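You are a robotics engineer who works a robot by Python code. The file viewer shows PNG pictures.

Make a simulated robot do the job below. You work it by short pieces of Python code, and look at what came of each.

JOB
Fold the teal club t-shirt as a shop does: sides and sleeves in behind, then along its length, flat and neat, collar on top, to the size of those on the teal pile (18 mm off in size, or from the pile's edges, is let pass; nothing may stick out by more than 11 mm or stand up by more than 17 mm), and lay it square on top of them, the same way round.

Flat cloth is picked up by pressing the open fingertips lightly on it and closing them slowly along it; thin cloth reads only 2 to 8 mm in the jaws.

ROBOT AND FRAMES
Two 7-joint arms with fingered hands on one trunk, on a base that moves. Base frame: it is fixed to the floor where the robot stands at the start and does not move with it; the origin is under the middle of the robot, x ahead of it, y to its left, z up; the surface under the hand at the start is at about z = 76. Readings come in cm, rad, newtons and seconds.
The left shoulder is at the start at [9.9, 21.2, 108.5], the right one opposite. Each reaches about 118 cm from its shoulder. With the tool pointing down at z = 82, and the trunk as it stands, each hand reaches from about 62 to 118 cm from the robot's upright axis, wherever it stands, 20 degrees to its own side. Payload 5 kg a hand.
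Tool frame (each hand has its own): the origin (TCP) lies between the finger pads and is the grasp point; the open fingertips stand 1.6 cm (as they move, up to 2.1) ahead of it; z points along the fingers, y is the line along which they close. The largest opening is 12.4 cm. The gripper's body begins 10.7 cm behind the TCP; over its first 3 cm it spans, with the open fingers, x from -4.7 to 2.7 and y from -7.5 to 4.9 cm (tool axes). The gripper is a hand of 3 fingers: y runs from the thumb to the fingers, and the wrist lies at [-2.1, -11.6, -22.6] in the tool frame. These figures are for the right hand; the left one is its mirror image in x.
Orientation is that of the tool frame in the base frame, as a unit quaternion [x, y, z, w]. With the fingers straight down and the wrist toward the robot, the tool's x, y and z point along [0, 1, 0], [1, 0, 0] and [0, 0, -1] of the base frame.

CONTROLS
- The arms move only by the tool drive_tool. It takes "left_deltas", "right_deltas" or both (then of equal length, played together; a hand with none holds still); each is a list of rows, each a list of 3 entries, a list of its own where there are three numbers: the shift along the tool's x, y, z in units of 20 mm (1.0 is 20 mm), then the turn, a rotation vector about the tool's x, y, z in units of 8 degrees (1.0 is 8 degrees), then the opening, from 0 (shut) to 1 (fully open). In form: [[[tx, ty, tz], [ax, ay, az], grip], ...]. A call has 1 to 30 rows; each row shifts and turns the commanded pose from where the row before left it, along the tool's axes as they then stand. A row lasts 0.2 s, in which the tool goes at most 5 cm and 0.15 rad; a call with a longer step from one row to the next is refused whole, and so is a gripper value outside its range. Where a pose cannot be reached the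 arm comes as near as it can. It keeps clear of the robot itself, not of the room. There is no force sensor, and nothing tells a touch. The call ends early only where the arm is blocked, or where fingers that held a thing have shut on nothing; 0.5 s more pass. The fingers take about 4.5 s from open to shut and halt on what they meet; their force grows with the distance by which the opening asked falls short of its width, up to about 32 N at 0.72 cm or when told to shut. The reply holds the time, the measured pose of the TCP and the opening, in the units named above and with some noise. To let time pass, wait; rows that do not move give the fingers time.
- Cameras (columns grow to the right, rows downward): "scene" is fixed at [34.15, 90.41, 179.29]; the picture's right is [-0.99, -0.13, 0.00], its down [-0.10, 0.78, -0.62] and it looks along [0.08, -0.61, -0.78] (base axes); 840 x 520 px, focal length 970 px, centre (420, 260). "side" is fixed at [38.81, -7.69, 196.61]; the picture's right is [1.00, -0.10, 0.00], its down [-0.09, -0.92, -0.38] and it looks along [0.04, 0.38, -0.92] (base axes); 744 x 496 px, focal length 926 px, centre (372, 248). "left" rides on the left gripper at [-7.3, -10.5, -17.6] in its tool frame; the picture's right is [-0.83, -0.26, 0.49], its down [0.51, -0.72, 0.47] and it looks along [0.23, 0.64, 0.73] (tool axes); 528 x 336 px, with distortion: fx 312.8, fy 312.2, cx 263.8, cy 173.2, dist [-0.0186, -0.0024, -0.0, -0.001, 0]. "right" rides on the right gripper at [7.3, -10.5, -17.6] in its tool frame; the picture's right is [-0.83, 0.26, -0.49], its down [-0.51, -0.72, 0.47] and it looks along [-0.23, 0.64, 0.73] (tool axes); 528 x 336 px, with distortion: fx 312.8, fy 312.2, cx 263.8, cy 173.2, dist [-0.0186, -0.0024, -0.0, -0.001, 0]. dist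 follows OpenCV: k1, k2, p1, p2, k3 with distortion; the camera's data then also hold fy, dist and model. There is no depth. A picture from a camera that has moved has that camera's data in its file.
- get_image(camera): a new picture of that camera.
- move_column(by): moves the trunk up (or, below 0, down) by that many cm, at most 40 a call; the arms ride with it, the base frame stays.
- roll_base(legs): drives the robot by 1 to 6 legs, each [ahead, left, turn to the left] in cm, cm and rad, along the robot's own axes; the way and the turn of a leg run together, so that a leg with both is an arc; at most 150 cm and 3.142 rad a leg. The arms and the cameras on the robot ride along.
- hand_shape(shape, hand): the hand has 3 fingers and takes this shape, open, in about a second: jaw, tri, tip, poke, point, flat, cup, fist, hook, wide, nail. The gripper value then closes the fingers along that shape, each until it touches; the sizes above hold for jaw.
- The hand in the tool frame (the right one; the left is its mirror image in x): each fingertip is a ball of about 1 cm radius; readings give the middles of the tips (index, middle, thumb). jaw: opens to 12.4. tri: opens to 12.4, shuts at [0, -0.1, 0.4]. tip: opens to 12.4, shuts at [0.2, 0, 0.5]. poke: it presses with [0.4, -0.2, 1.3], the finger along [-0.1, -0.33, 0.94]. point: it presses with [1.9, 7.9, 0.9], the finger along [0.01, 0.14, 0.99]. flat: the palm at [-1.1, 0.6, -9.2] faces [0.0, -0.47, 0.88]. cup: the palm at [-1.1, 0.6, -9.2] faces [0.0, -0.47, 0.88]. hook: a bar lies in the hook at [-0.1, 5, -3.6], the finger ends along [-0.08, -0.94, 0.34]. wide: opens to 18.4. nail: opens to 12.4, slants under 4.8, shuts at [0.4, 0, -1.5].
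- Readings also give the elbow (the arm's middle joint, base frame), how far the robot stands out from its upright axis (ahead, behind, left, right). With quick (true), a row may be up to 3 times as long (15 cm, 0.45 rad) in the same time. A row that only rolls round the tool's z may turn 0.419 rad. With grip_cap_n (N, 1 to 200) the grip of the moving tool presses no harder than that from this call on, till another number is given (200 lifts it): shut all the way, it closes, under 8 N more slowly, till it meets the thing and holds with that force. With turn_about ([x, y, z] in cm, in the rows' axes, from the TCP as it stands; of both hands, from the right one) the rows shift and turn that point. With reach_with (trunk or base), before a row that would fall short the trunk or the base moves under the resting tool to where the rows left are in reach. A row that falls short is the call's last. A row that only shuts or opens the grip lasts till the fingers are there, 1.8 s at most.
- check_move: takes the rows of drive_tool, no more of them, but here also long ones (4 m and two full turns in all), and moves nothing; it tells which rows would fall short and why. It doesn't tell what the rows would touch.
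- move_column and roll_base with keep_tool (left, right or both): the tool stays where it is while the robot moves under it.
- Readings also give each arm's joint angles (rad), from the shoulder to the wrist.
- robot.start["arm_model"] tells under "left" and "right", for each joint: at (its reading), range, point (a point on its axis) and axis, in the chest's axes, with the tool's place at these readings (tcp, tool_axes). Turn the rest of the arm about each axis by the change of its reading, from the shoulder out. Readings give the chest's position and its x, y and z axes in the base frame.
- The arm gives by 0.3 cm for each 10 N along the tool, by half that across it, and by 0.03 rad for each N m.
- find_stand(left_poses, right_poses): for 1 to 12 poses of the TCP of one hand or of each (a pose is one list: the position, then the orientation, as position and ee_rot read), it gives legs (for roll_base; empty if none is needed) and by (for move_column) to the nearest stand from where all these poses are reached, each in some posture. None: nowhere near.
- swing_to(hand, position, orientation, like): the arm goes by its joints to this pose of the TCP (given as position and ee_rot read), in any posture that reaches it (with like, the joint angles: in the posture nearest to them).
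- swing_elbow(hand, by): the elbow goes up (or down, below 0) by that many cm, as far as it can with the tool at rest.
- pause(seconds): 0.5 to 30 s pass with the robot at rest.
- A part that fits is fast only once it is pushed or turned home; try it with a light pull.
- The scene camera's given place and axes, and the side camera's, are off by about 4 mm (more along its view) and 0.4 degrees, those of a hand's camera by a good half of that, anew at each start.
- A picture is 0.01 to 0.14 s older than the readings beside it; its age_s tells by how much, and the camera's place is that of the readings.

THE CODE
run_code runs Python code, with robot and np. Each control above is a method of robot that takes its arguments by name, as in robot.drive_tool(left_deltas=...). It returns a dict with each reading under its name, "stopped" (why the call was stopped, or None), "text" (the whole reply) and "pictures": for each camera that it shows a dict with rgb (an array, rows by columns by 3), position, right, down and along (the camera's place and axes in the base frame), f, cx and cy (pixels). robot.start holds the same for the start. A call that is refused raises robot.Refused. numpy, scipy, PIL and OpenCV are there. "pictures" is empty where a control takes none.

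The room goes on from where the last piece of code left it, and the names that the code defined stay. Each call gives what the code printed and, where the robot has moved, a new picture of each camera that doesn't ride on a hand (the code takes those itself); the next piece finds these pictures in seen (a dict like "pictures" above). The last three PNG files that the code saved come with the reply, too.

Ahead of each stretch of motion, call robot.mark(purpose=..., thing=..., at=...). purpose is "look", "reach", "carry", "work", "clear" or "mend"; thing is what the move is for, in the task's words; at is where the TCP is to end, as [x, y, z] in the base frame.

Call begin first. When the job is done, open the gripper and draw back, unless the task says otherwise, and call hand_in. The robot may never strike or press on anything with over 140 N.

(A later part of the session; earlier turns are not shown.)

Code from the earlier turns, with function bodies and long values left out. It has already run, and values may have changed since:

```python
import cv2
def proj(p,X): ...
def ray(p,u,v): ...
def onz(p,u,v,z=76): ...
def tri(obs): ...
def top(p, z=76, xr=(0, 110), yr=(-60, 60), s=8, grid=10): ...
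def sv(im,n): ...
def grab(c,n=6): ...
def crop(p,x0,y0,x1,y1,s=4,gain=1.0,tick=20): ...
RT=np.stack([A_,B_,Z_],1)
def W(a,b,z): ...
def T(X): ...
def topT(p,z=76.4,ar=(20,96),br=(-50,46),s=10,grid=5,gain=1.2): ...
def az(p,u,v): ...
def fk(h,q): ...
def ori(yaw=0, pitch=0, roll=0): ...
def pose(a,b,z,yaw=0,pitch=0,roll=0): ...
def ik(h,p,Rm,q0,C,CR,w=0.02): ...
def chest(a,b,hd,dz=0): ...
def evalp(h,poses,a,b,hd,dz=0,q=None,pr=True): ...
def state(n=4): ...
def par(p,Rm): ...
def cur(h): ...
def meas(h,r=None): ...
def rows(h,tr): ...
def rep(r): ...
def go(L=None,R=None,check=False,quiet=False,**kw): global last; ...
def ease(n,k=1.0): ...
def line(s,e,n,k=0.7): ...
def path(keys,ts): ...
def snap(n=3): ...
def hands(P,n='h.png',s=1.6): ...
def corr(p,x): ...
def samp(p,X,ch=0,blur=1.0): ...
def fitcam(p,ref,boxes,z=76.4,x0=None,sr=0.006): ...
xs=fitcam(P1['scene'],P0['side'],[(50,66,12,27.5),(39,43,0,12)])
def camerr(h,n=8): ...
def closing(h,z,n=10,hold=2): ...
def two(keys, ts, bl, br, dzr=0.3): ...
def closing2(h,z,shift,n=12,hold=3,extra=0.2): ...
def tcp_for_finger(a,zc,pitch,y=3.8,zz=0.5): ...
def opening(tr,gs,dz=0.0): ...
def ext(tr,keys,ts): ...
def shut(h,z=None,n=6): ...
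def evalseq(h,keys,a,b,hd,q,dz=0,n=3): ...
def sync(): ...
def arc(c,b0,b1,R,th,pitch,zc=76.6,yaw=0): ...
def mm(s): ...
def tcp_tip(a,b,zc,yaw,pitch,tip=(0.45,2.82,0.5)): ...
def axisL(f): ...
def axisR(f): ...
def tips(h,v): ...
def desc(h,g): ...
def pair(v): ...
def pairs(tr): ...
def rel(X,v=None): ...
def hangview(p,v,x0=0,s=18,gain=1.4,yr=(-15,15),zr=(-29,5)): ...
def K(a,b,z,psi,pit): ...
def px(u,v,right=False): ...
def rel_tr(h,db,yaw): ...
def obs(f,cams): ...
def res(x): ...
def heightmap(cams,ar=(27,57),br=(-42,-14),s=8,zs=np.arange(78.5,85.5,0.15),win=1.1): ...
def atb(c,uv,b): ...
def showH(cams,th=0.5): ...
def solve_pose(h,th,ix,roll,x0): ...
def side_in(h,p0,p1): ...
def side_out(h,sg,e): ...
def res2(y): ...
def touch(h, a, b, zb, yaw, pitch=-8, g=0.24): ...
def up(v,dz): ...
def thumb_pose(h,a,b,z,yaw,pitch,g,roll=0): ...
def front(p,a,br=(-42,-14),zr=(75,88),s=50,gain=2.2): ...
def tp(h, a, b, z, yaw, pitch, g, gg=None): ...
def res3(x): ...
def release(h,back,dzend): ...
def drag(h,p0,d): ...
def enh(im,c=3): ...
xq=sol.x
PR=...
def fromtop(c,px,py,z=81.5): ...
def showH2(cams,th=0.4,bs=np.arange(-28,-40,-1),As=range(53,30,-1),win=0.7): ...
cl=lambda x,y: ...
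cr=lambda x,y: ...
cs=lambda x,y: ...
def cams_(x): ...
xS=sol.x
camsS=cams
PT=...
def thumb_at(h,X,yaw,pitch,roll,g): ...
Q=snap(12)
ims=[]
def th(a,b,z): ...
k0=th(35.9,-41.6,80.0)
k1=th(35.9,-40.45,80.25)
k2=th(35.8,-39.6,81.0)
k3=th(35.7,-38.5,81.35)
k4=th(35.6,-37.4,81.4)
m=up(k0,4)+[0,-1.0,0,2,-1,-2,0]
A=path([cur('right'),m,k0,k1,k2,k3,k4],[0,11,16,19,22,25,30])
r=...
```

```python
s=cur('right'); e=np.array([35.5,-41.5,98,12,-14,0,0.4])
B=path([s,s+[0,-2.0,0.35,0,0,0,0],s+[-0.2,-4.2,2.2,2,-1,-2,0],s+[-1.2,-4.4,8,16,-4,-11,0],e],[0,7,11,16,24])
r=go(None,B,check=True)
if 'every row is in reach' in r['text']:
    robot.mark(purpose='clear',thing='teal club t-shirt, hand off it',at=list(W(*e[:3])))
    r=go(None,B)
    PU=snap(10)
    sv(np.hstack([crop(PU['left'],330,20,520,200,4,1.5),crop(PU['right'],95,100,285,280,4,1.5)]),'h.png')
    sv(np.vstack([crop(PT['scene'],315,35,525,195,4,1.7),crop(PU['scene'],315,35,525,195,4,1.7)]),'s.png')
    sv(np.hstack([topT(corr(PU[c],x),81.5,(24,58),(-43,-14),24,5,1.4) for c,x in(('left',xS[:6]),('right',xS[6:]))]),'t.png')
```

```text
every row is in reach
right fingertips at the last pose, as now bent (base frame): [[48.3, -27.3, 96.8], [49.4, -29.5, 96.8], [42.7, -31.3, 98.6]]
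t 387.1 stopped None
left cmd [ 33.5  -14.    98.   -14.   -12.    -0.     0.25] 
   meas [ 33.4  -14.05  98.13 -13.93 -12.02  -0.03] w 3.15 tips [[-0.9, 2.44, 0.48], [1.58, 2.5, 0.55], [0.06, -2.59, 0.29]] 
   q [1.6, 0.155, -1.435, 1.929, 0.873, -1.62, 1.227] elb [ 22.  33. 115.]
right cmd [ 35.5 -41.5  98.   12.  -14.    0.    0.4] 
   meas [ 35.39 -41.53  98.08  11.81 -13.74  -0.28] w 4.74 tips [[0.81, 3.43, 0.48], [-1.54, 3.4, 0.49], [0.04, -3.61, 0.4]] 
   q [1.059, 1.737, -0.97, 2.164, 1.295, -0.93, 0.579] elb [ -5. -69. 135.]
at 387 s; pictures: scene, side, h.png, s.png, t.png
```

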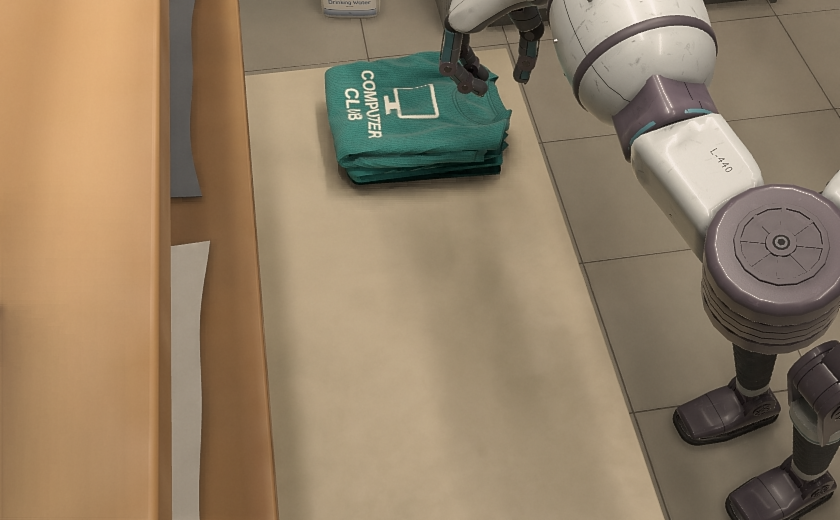

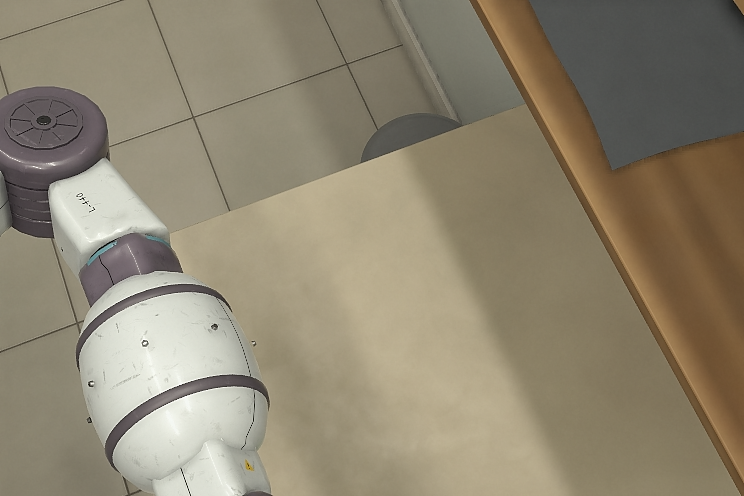

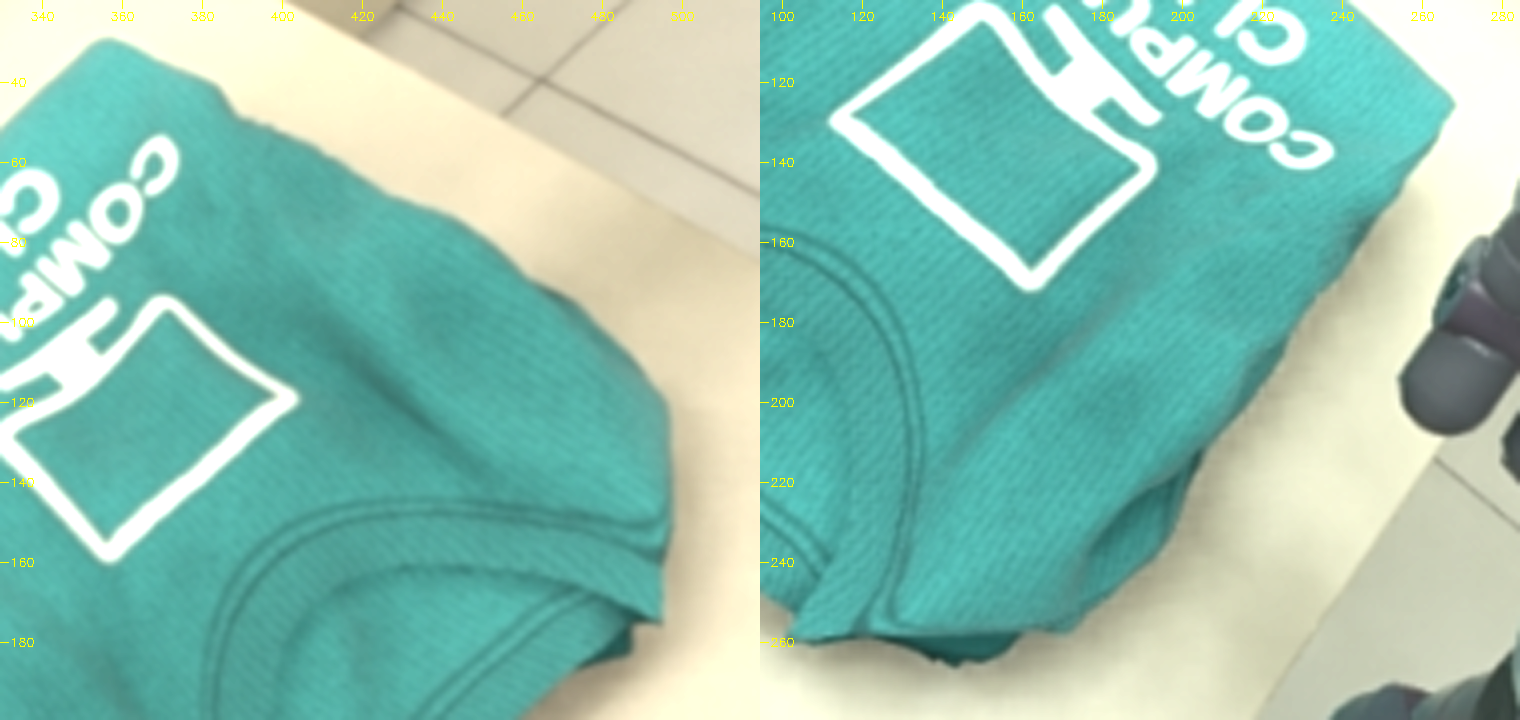

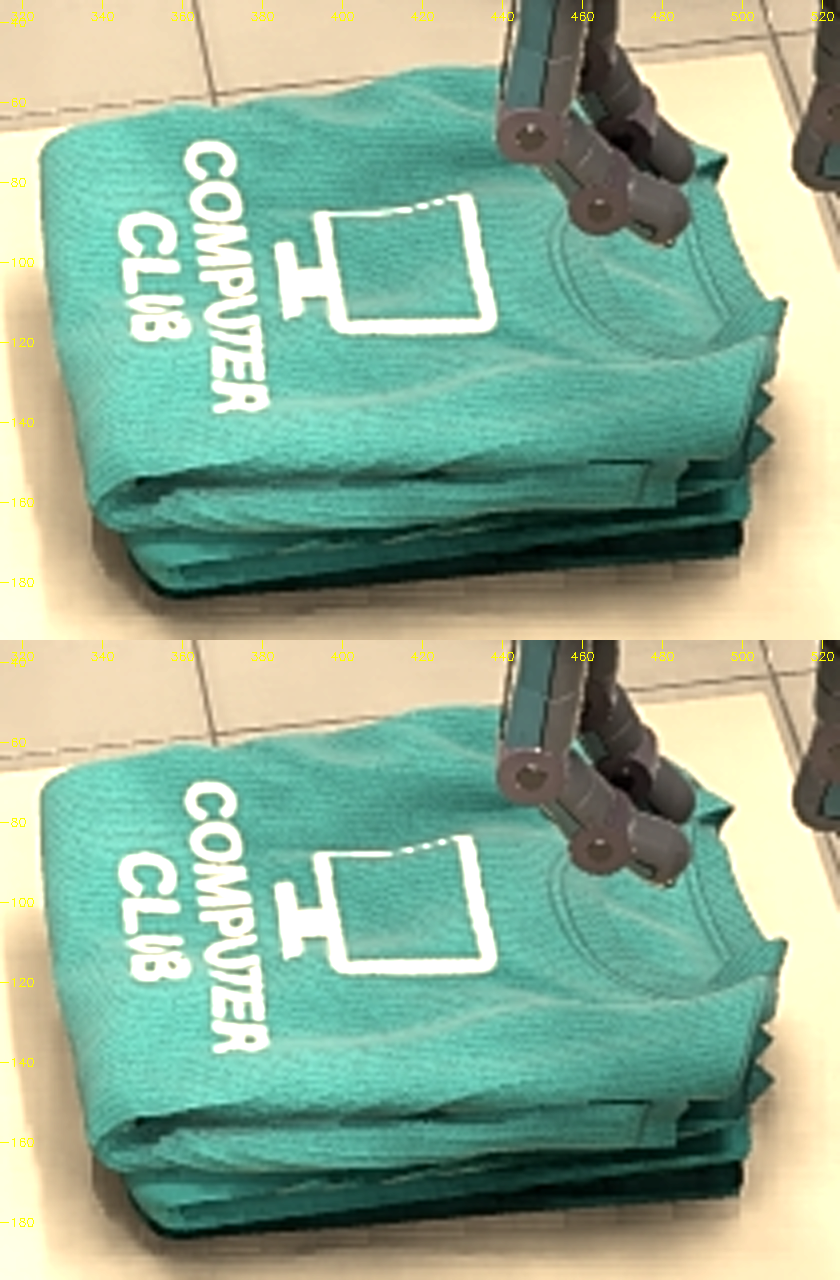

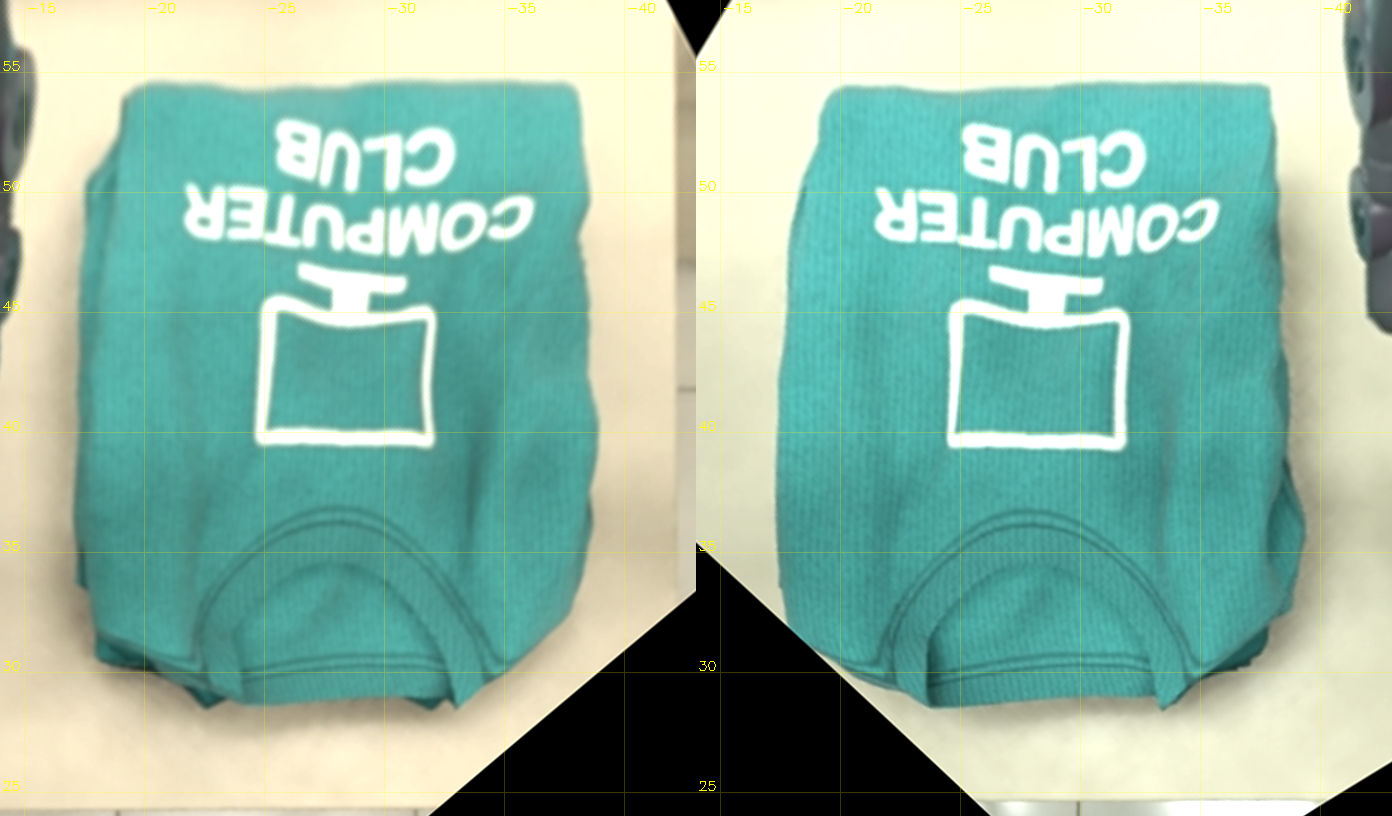

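```python
def align(cam,ref,z=81.8):
    # small shift of a camera so that the print agrees with a reference view
    def g(c): 
        im=topT(c,z,(38,54),(-33,-20),20,0,1.0).astype(np.float32).mean(2); return (im-im.mean())/im.std()
    (dx,dy),_=cv2.phaseCorrelate(g(ref),g(cam),cv2.createHanningWindow((260,320),cv2.CV_32F))
    q=dict(cam); q['position']=np.array(cam['position'])+RT@np.array([dy/20,dx/20,0]); return q,(round(dy/20,2),round(dx/20,2))
cLU,d1=align(corr(PU['left'],xS[:6]),camsS[0]); cRU,d2=align(corr(PU['right'],xS[6:]),camsS[1]); print(d1,d2)
SU=corr(PU['scene'],xs); camsU=[cLU,cRU,SU]
def mask(c,z):
    im=topT(c,z,(24,58),(-41,-15.8),40,0,1.0).astype(np.float32)
    t=(im[...,1]+im[...,2])/2/(im[...,0]+4)
    lum=im.mean(2)
    return (t>1.25)
def edges(cL_,cR_):
    mL=mask(cL_,81.0); mR=mask(cR_,80.5); out=[]
    for a in range(31,55):
        r_=int((58-a)*40); l=np.where(mL[r_])[0]; rr=np.where(mR[r_])[0]
        out.append((a,-15.8-l.min()/40,-15.8-rr.max()/40))
    return np.array(out)
E0=edges(camsS[0],camsS[1]); E=edges(cLU,cRU)
print(np.c_[E,E0[:,2]].round(2))
print('left max/median',E[:,1].max(),np.median(E[:,1]),'right',E[:,2].min(),np.median(E[:,2]),'before',E0[:,2].min(),np.median(E0[:,2]))
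showH2(camsU[:2],0.5,np.arange(-31,-40,-1),range(50,31,-1))
Hm,Cf=heightmap(camsU); m_=Cf>0.45; print('median',np.median(Hm[8*3:8*24,8*6:8*23][m_[8*3:8*24,8*6:8*23]]))
g=SU['rgb'].astype(float); t=(g[...,1]+g[...,2])/2/(g[...,0]+4)
for u in range(350,441,8):
    col=t[35:80,u]; i=np.argmax(col>1.3); v=35+i-1+(1.3-col[i-1])/(col[i]-col[i-1]); print(u,round(v,1),[atb(SU,(u,v),b) for b in(-37,-37.7)])
```

```text
(-0.03, -0.01) (0.09, -0.08)
[[ 31.   -18.   -37.6  -37.55]
 [ 32.   -18.   -37.92 -37.88]
 [ 33.   -17.82 -38.92 -38.85]
 [ 34.   -17.23 -39.08 -39.33]
 [ 35.   -17.32 -39.28 -39.58]
 [ 36.   -17.2  -39.5  -39.6 ]
 [ 37.   -17.15 -39.4  -39.55]
 [ 38.   -17.23 -39.   -39.28]
 [ 39.   -17.28 -38.8  -39.05]
 [ 40.   -17.32 -38.72 -38.85]
 [ 41.   -17.3  -38.78 -38.8 ]
 [ 42.   -17.3  -38.78 -38.78]
 [ 43.   -17.38 -38.75 -38.7 ]
 [ 44.   -17.4  -38.55 -38.55]
 [ 45.   -17.35 -38.45 -38.5 ]
 [ 46.   -17.35 -38.42 -38.48]
 [ 47.   -17.38 -38.53 -38.53]
 [ 48.   -17.55 -38.4  -38.45]
 [ 49.   -17.6  -38.33 -38.35]
 [ 50.   -17.6  -38.35 -38.4 ]
 [ 51.   -17.9  -38.3  -38.33]
 [ 52.   -18.62 -38.22 -38.25]
 [ 53.   -19.08 -38.22 -38.25]
 [ 54.   -19.25 -38.1  -38.08]]
left max/median -17.150000000000002 -17.375 right -39.5 -38.5375 before -39.6 -38.5375
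       -31   -32   -33   -34   -35   -36   -37   -38   -39
  50  81.2  81.5  81.7  81.7  82.1  82.3  82.0  81.8  81.8
  49  81.1  81.4  81.5  81.7  82.3  82.3  82.1  80.9  80.9
  48  81.1  81.2  81.4  81.7  82.3  82.4  80.9  80.8  80.8
  47  81.1  81.2  81.4  81.8  82.3  82.4  80.8  80.9  80.9
  46  81.4  81.5  81.5  81.8  82.4  79.1  81.1  81.1  81.1
  45  81.5  81.7  81.7  81.7  83.2     .  81.5  81.4  81.4
  44  81.7  81.7  81.7  81.5     .     .  81.5  81.2  81.1
  43  81.5  81.5  81.5  81.5     .     .  79.7  80.6  80.8
  42  81.5  81.5  81.5  81.7  83.2     .  80.8  80.8  80.8
  41  81.7  81.7  81.7  82.7  83.0     .     .  81.1  81.2
  40  81.8  81.8  81.7  82.7  83.0     .     .  81.5  81.5
  39  81.8  81.8  81.8  82.7  83.0     .     .  81.2  81.2
  38  81.8  82.0  82.1  82.4  82.7     .     .  80.9  80.6
  37  81.7  82.0  82.3  82.3  82.4     .     .  80.8  80.2
  36  81.4  81.5  82.1  82.3  82.3     .  81.7  81.5  79.6
  35  81.1  80.9  81.7  82.0  82.0     .     .  79.4  79.3
  34  80.5  80.8  80.9  81.4  81.7     .  78.5  78.7  78.8
  33  80.2  80.5  80.8  80.9  81.1     .  78.5  78.5  78.5
  32  79.9  80.2  80.6  80.9     .     .  78.5  78.5     .
median 81.80000000000013
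350 63.7 [array([ 50.8, -37. ,  82.9]), array([ 50.8, -37.7,  82.3])]
358 61.8 [array([ 49.6, -37. ,  83.1]), array([ 49.6, -37.7,  82.5])]
366 61.9 [array([ 48.4, -37. ,  82.9]), array([ 48.3, -37.7,  82.3])]
374 61.7 [array([ 47.2, -37. ,  82.8]), array([ 47.1, -37.7,  82.2])]
382 59.8 [array([ 46., -37.,  83.]), array([ 45.9, -37.7,  82.4])]
390 59.9 [array([ 44.7, -37. ,  82.8]), array([ 44.7, -37.7,  82.2])]
398 58.8 [array([ 43.5, -37. ,  82.9]), array([ 43.4, -37.7,  82.3])]
406 56.8 [array([ 42.3, -37. ,  83.1]), array([ 42.2, -37.7,  82.5])]
414 54.5 [array([ 41. , -37. ,  83.4]), array([ 40.9, -37.7,  82.8])]
422 52.5 [array([ 39.8, -37. ,  83.6]), array([ 39.7, -37.7,  83. ])]
430 51.8 [array([ 38.6, -37. ,  83.6]), array([ 38.5, -37.7,  83. ])]
438 52.3 [array([ 37.4, -37. ,  83.3]), array([ 37.2, -37.7,  82.7])]
at 387 s; pictures: none, as the robot has not moved
```

```python
def index_at(h,X,yaw,pitch,roll,g):
    t=tips(h,[0,0,0,yaw,pitch,roll,g])[0]-T(W(0,0,0))
    return np.r_[np.array(X)-t,yaw,pitch,roll,g]
ia=lambda a,b,zb:index_at('right',(a,b,zb+1.6),0,-16,0,0.26)
p0=ia(38.8,-34.9,83.4); p1=ia(38.8,-34.8,82.5); p2=ia(38.8,-33.95,81.6)
print(p0.round(2),p2.round(2)); print(np.round(tips('right',p2),1))
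A=path([cur('right'),up(p0,3.0)+[0,-0.5,0,1,0,0,0],p0,p1,p2],[0,10,15,18,25]); A=np.vstack([A,[p2]*3])
r=go(None,A,check=True)
if 'every row is in reach' in r['text']:
    robot.mark(purpose='mend',thing='teal club t-shirt, press its high spot flat',at=list(W(*p2[:3])))
    r=go(None,A)
    PV0=snap(5)
    sv(np.hstack([crop(PV0['left'],245,0,528,285,3,1.5),crop(PV0['right'],60,51,360,336,3,1.5)]),'h.png')
    sv(crop(PV0['scene'],315,20,525,195,6,1.7),'s.png')
```

```text
[ 36.44 -35.75  86.2    0.   -16.     0.     0.26] [ 36.44 -34.8   84.4    0.   -16.     0.     0.26]
[[ 38.8 -34.   83.2]
 [ 38.8 -36.4  83.2]
 [ 33.8 -34.8  84.6]]
every row is in reach
right fingertips at the last pose, as now bent (base frame): [[47.7, -21.3, 83.1], [48.4, -23.6, 83.1], [41.5, -23.9, 85.1]]
t 392.8 stopped None
left cmd [ 33.5  -14.    98.   -14.   -12.    -0.     0.25] 
   meas [ 33.4  -14.07  98.12 -13.93 -12.02  -0.03] w 3.15 tips [[-0.9, 2.44, 0.48], [1.58, 2.5, 0.55], [0.06, -2.59, 0.29]] 
   q [1.6, 0.155, -1.435, 1.93, 0.871, -1.62, 1.227] elb [ 22.  33. 115.]
right cmd [ 36.44 -34.8   84.4   -0.   -16.    -0.     0.26] 
   meas [ 36.43 -34.91  84.44  -0.13 -15.71  -0.1 ] w 3.32 tips [[0.94, 2.58, 0.5], [-1.58, 2.58, 0.48], [-0.03, -2.75, 0.35]] 
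   q [0.935, 1.468, -1.026, 2.112, 0.918, -1.021, 1.021] elb [  2. -67. 125.]
at 393 s; pictures: scene, side, h.png, s.png
```

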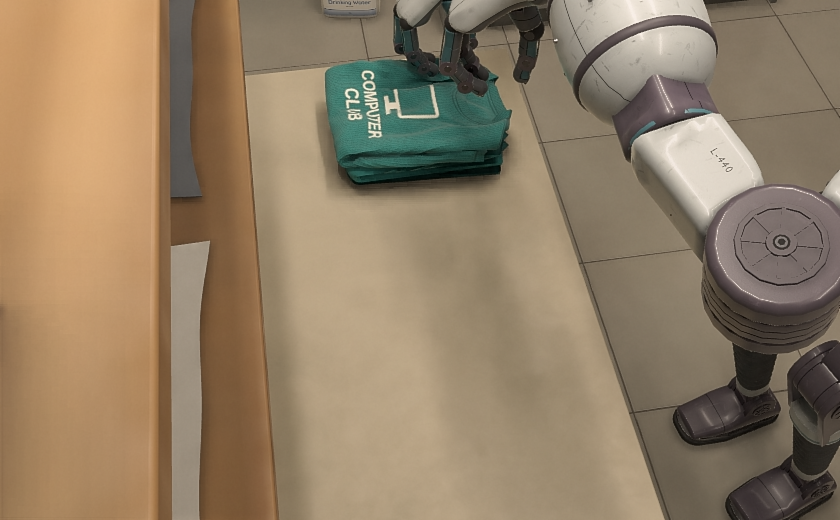

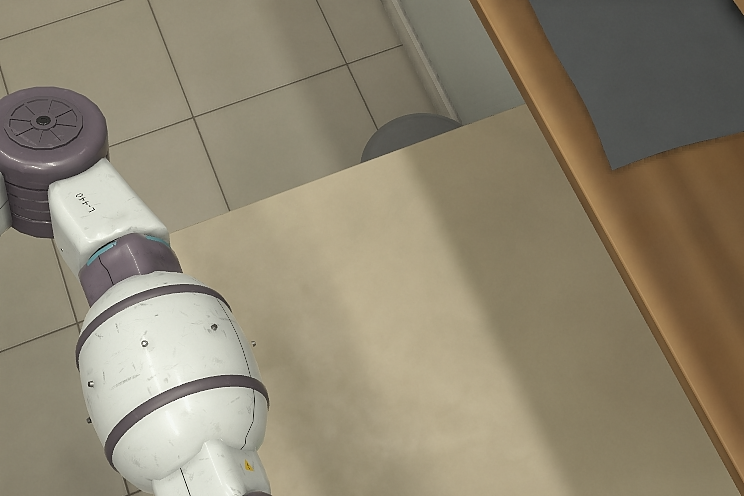

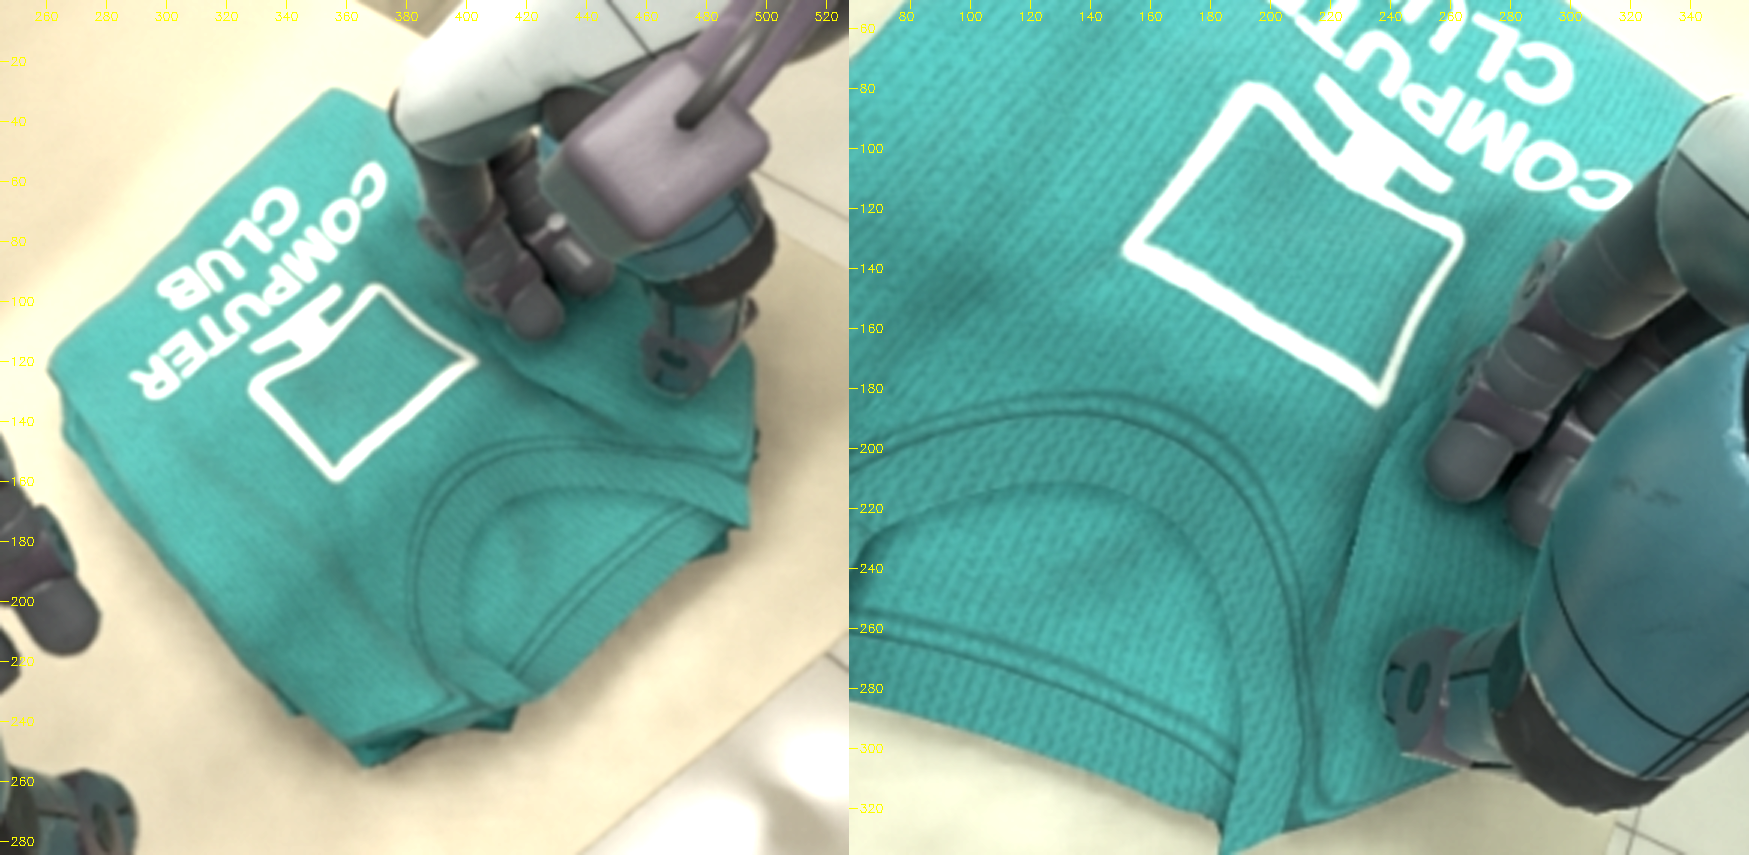

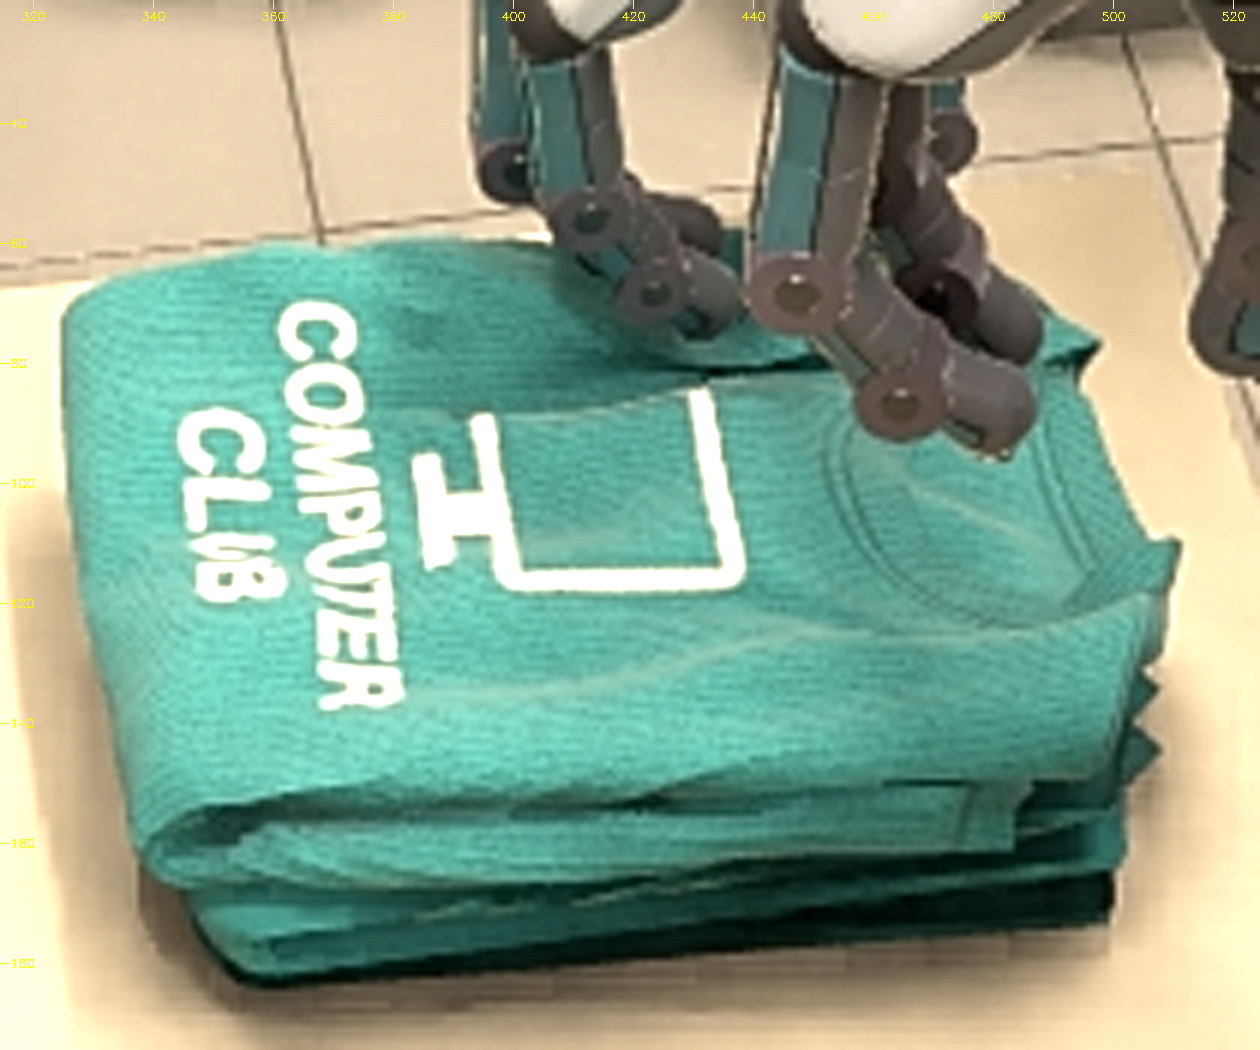

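```python
s=cur('right'); p3=s+[0,0,-0.3,0,0,0,0]
A=np.vstack([line(s,p3,3),[p3]*4])
e=np.array([35.5,-41.5,98,12,-14,0,0.26])
B=path([p3,up(p3,1.6),up(p3,4.8)+[-0.2,-1.0,0,2,0,0,0],e],[0,5,9,18])
r=go(None,np.vstack([A,B]),check=True)
if 'every row is in reach' in r['text']:
    r=go(None,A)
    robot.mark(purpose='clear',thing='teal club t-shirt, hand off it',at=list(W(*e[:3])))
    r=go(None,B,quiet=True)
    PV=snap(10)
    sv(np.hstack([crop(PV['left'],330,20,520,200,4,1.5),crop(PV['right'],95,100,285,280,4,1.5)]),'h.png')
    sv(np.vstack([crop(PU['scene'],315,35,525,195,4,1.7),crop(PV['scene'],315,35,525,195,4,1.7)]),'s.png')
    def report(P):
        cL,d1=align(corr(P['left'],xS[:6]),camsS[0]); cR,d2=align(corr(P['right'],xS[6:]),camsS[1]); print(d1,d2)
        S_=corr(P['scene'],xs); cams=[cL,cR,S_]; E=edges(cL,cR); print(E[:,2].round(1))
        print('left max/median',E[:,1].max().round(2),np.median(E[:,1]).round(2),'right',E[:,2].min().round(2),np.median(E[:,2]).round(2))
        showH2(cams[:2],0.5,np.arange(-31,-40,-1),range(48,33,-1))
        g=S_['rgb'].astype(float); t=(g[...,1]+g[...,2])/2/(g[...,0]+4)
        for u in range(358,441,8):
            col=t[35:80,u]; i=np.argmax(col>1.3); v=35+i-1+(1.3-col[i-1])/(col[i]-col[i-1]); print(u,round(v,1),[atb(S_,(u,v),b) for b in(-37,-37.7)])
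        sv(np.hstack([topT(c,81.5,(24,58),(-43,-14),24,5,1.4) for c in cams[:2]]),'t.png'); return cams
    camsV=report(PV)
```

```text
every row is in reach
right fingertips at the last pose, as now bent (base frame): [[47.6, -27.6, 97.0], [48.8, -29.8, 97.0], [43.4, -30.9, 98.5]]
t 394.3 stopped None
left cmd [ 33.5  -14.    98.   -14.   -12.    -0.     0.25] 
   meas [ 33.41 -14.06  98.12 -13.93 -12.02  -0.03] w 3.15 tips [[-0.9, 2.44, 0.48], [1.58, 2.5, 0.55], [0.06, -2.59, 0.29]] 
   q [1.6, 0.155, -1.435, 1.93, 0.871, -1.62, 1.227] elb [ 22.  33. 115.]
right cmd [ 36.44 -34.8   84.1   -0.   -16.    -0.     0.26] 
   meas [ 36.42 -34.95  84.13  -0.13 -15.71  -0.1 ] w 3.32 tips [[0.94, 2.58, 0.5], [-1.58, 2.58, 0.48], [-0.03, -2.75, 0.35]] 
   q [0.932, 1.464, -1.028, 2.107, 0.913, -1.018, 1.023] elb [  2. -67. 125.]
(-0.04, -0.03) (-0.05, 0.02)
[-37.5 -37.8 -38.8 -39.  -39.3 -39.5 -39.4 -39.1 -38.8 -38.8 -38.8 -38.8 -38.7 -38.5 -38.3 -38.4 -38.5 -38.4 -38.3 -38.3 -38.3 -38.2 -38.2 -38.1]
left max/median -17.18 -17.41 right -39.5 -38.49
       -31   -32   -33   -34   -35   -36   -37   -38   -39
  48  81.1  81.2  81.5  81.7  82.1  82.3  81.1  80.8  80.8
  47  81.2  81.2  81.4  81.8  82.3  82.3  80.9  80.9  80.9
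  46  81.4  81.7  81.7  82.0  82.6     .  81.1  81.1  80.9
  45  81.7  81.7  81.7  81.8  83.0     .  81.4  81.4  81.2
  44  81.7  81.7  81.7  81.7  83.0  82.6  81.7  80.8  80.8
  43  81.7  81.7  81.7  81.8  83.2  83.0  80.8  80.5  80.5
  42  81.7  81.7  81.7  82.7  83.2     .  80.6  80.5  80.5
  41  81.8  81.8  81.8  82.7  82.9     .     .  80.5  80.6
  40  82.0  81.8  82.0  82.7  82.9     .  80.8  80.6  80.6
  39  82.1  82.0  82.3  82.6  82.9     .  80.8  80.6  80.6
  38  82.3  82.3  82.4  82.4  82.6     .     .  80.8  80.5
  37  82.3  82.4  82.4  82.4  82.4     .     .  81.1  80.3
  36  81.7  82.3  82.3  82.4  82.4     .  81.8  81.7  79.6
  35  81.4  81.5  82.1  82.1  82.3     .  81.8  81.7  79.1
  34  80.9  81.1  81.2  82.0  81.8     .  78.5  78.8  79.0
358 61.6 [array([ 49.6, -37. ,  83.1]), array([ 49.6, -37.7,  82.5])]
366 61.8 [array([ 48.4, -37. ,  82.9]), array([ 48.3, -37.7,  82.3])]
374 61.5 [array([ 47.2, -37. ,  82.8]), array([ 47.1, -37.7,  82.2])]
382 59.9 [array([ 46., -37.,  83.]), array([ 45.9, -37.7,  82.4])]
390 60.3 [array([ 44.7, -37. ,  82.7]), array([ 44.7, -37.7,  82.1])]
398 61.5 [array([ 43.5, -37. ,  82.3]), array([ 43.4, -37.7,  81.7])]
406 58.3 [array([ 42.3, -37. ,  82.8]), array([ 42.2, -37.7,  82.2])]
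414 56.5 [array([ 41., -37.,  83.]), array([ 40.9, -37.7,  82.4])]
422 56.0 [array([ 39.8, -37. ,  82.9]), array([ 39.7, -37.7,  82.3])]
430 55.2 [array([ 38.6, -37. ,  82.9]), array([ 38.5, -37.7,  82.3])]
438 54.6 [array([ 37.3, -37. ,  82.8]), array([ 37.2, -37.7,  82.3])]
at 398 s; pictures: scene, side, h.png, s.png, t.png
```

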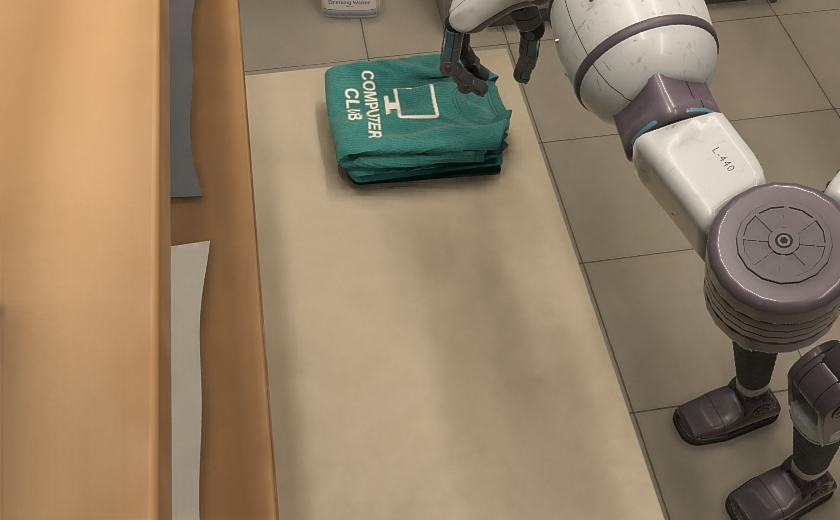

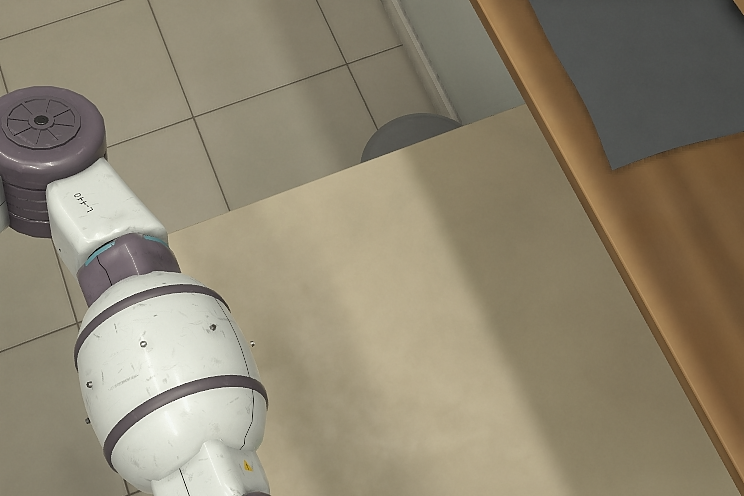

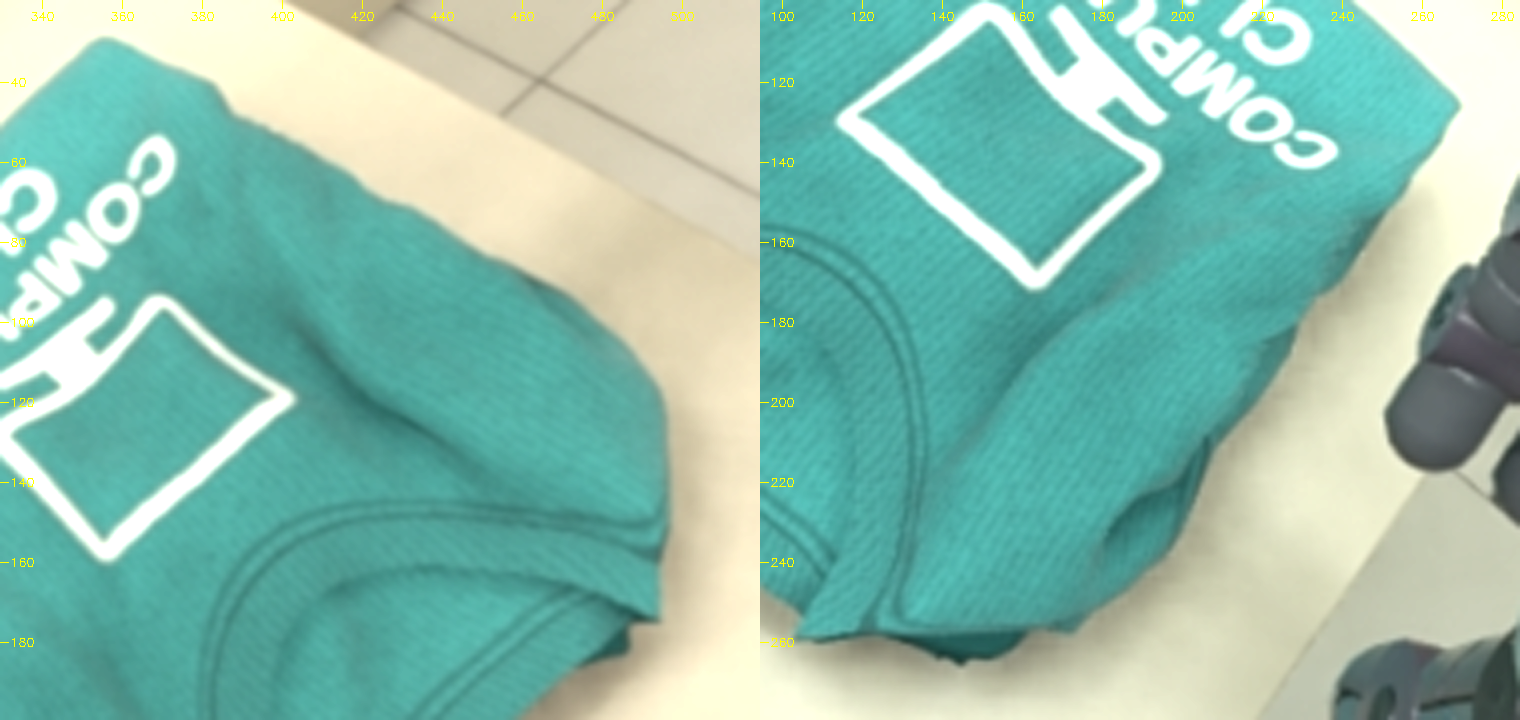

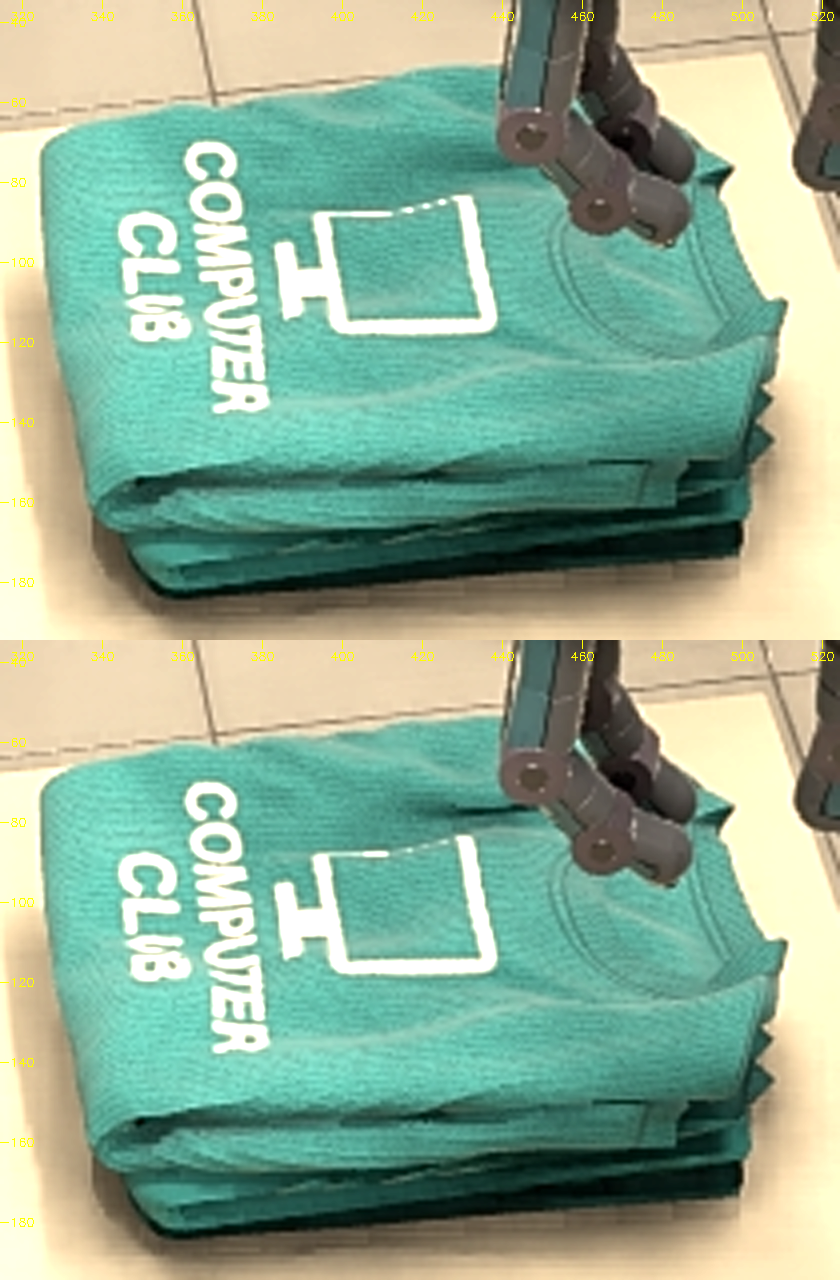

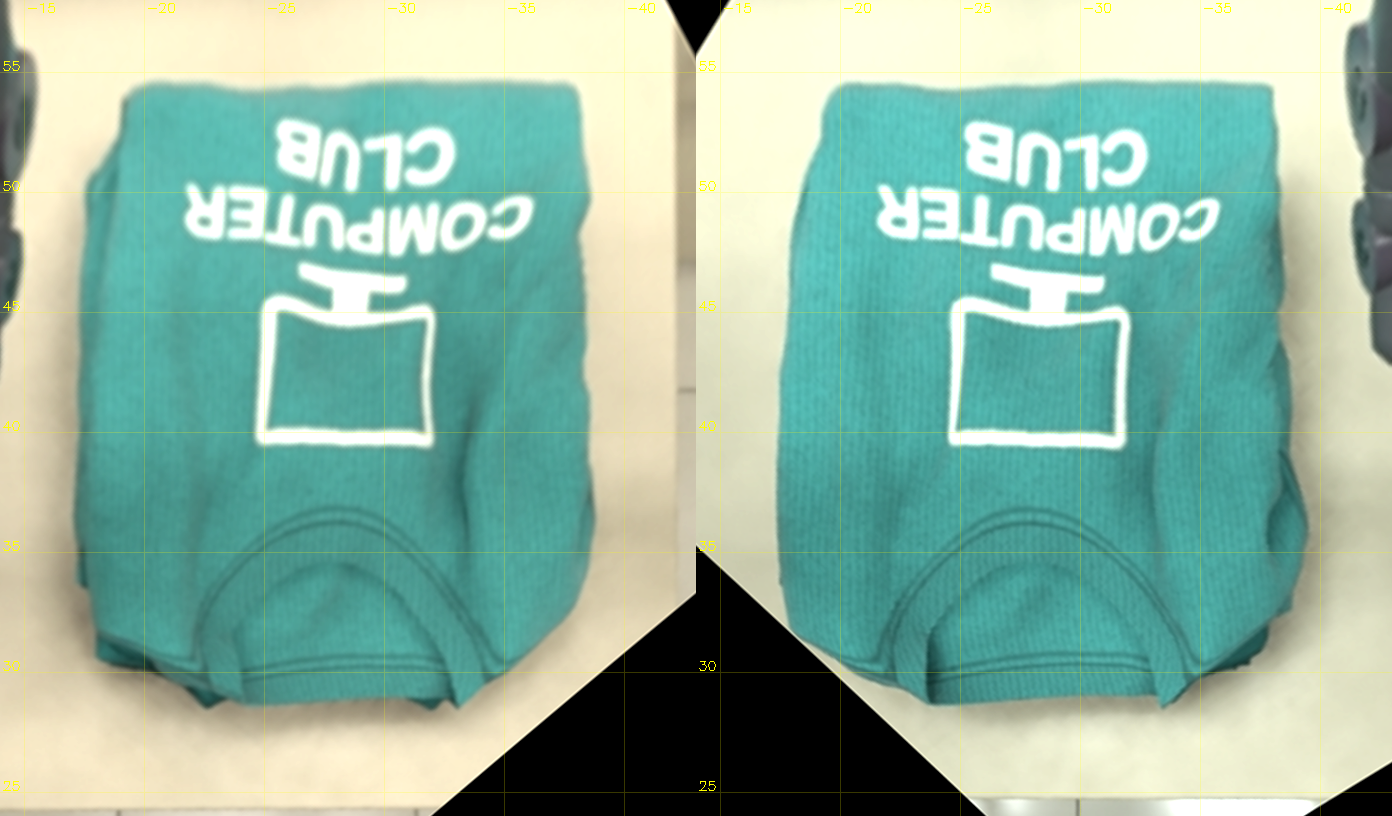

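```python
k0=th(36.1,-41.5,80.1); k1=th(36.1,-40.4,80.2); k2=th(36.1,-39.55,80.75); k3=th(36.0,-38.5,80.95)
m=up(k0,4)+[0,-1.0,0,2,-1,-2,0]
A=path([cur('right'),m,k0,k1,k2,k3],[0,12,17,20,24,29])
r=go(None,A,check=True)
def pileshift(P,ref=PV):
    f=lambda p:np.log(p['scene']['rgb'][163:186,345:505].astype(np.float32).mean(2)+10)
    a_,b_=f(ref),f(P); warp=np.eye(2,3,dtype=np.float32)
    _,warp=cv2.findTransformECC(a_,b_,warp,cv2.MOTION_TRANSLATION); return warp[:,2].round(2)
if 'every row is in reach' in r['text']:
    robot.mark(purpose='mend',thing='teal club t-shirt, tuck the drooping edge in behind',at=list(W(*k3[:3])))
    r=go(None,A)
    PW0=snap(6); print('pile px',pileshift(PW0))
    sv(np.hstack([enh(crop(PW0['left'],400,40,528,170,6,1.5)),enh(crop(PW0['right'],190,206,320,336,6,1.5))]),'h.png')
    sv(np.vstack([crop(PV['scene'],325,115,525,195,7,2.3),crop(PW0['scene'],325,115,525,195,7,2.3)]),'s.png')
```

```text
every row is in reach
right fingertips at the last pose, as now bent (base frame): [[51.6, -27.1, 81.7], [51.0, -29.3, 80.5], [46.1, -26.8, 81.8]]
t 404.6 stopped None
left cmd [ 33.5  -14.    98.   -14.   -12.    -0.     0.25] 
   meas [ 33.41 -14.08  98.11 -13.93 -12.02  -0.03] w 3.15 tips [[-0.9, 2.44, 0.48], [1.58, 2.5, 0.55], [0.06, -2.59, 0.29]] 
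   q [1.595, 0.155, -1.438, 1.927, 0.871, -1.616, 1.225] elb [ 22.  33. 115.]
right cmd [ 38.89 -40.32  81.8  -30.    -4.    28.     0.4 ] 
   meas [ 38.91 -40.48  81.86 -29.87  -3.96  27.91] w 4.9 tips [[0.87, 3.39, 0.52], [-1.59, 3.45, 0.5], [0.0, -3.56, 0.37]] 
   q [1.094, 1.614, -1.491, 2.073, 0.176, -0.553, 2.29] elb [ -2. -68. 130.]
pile px [-0.02  0.01]
at 405 s; pictures: scene, side, h.png, s.png
```

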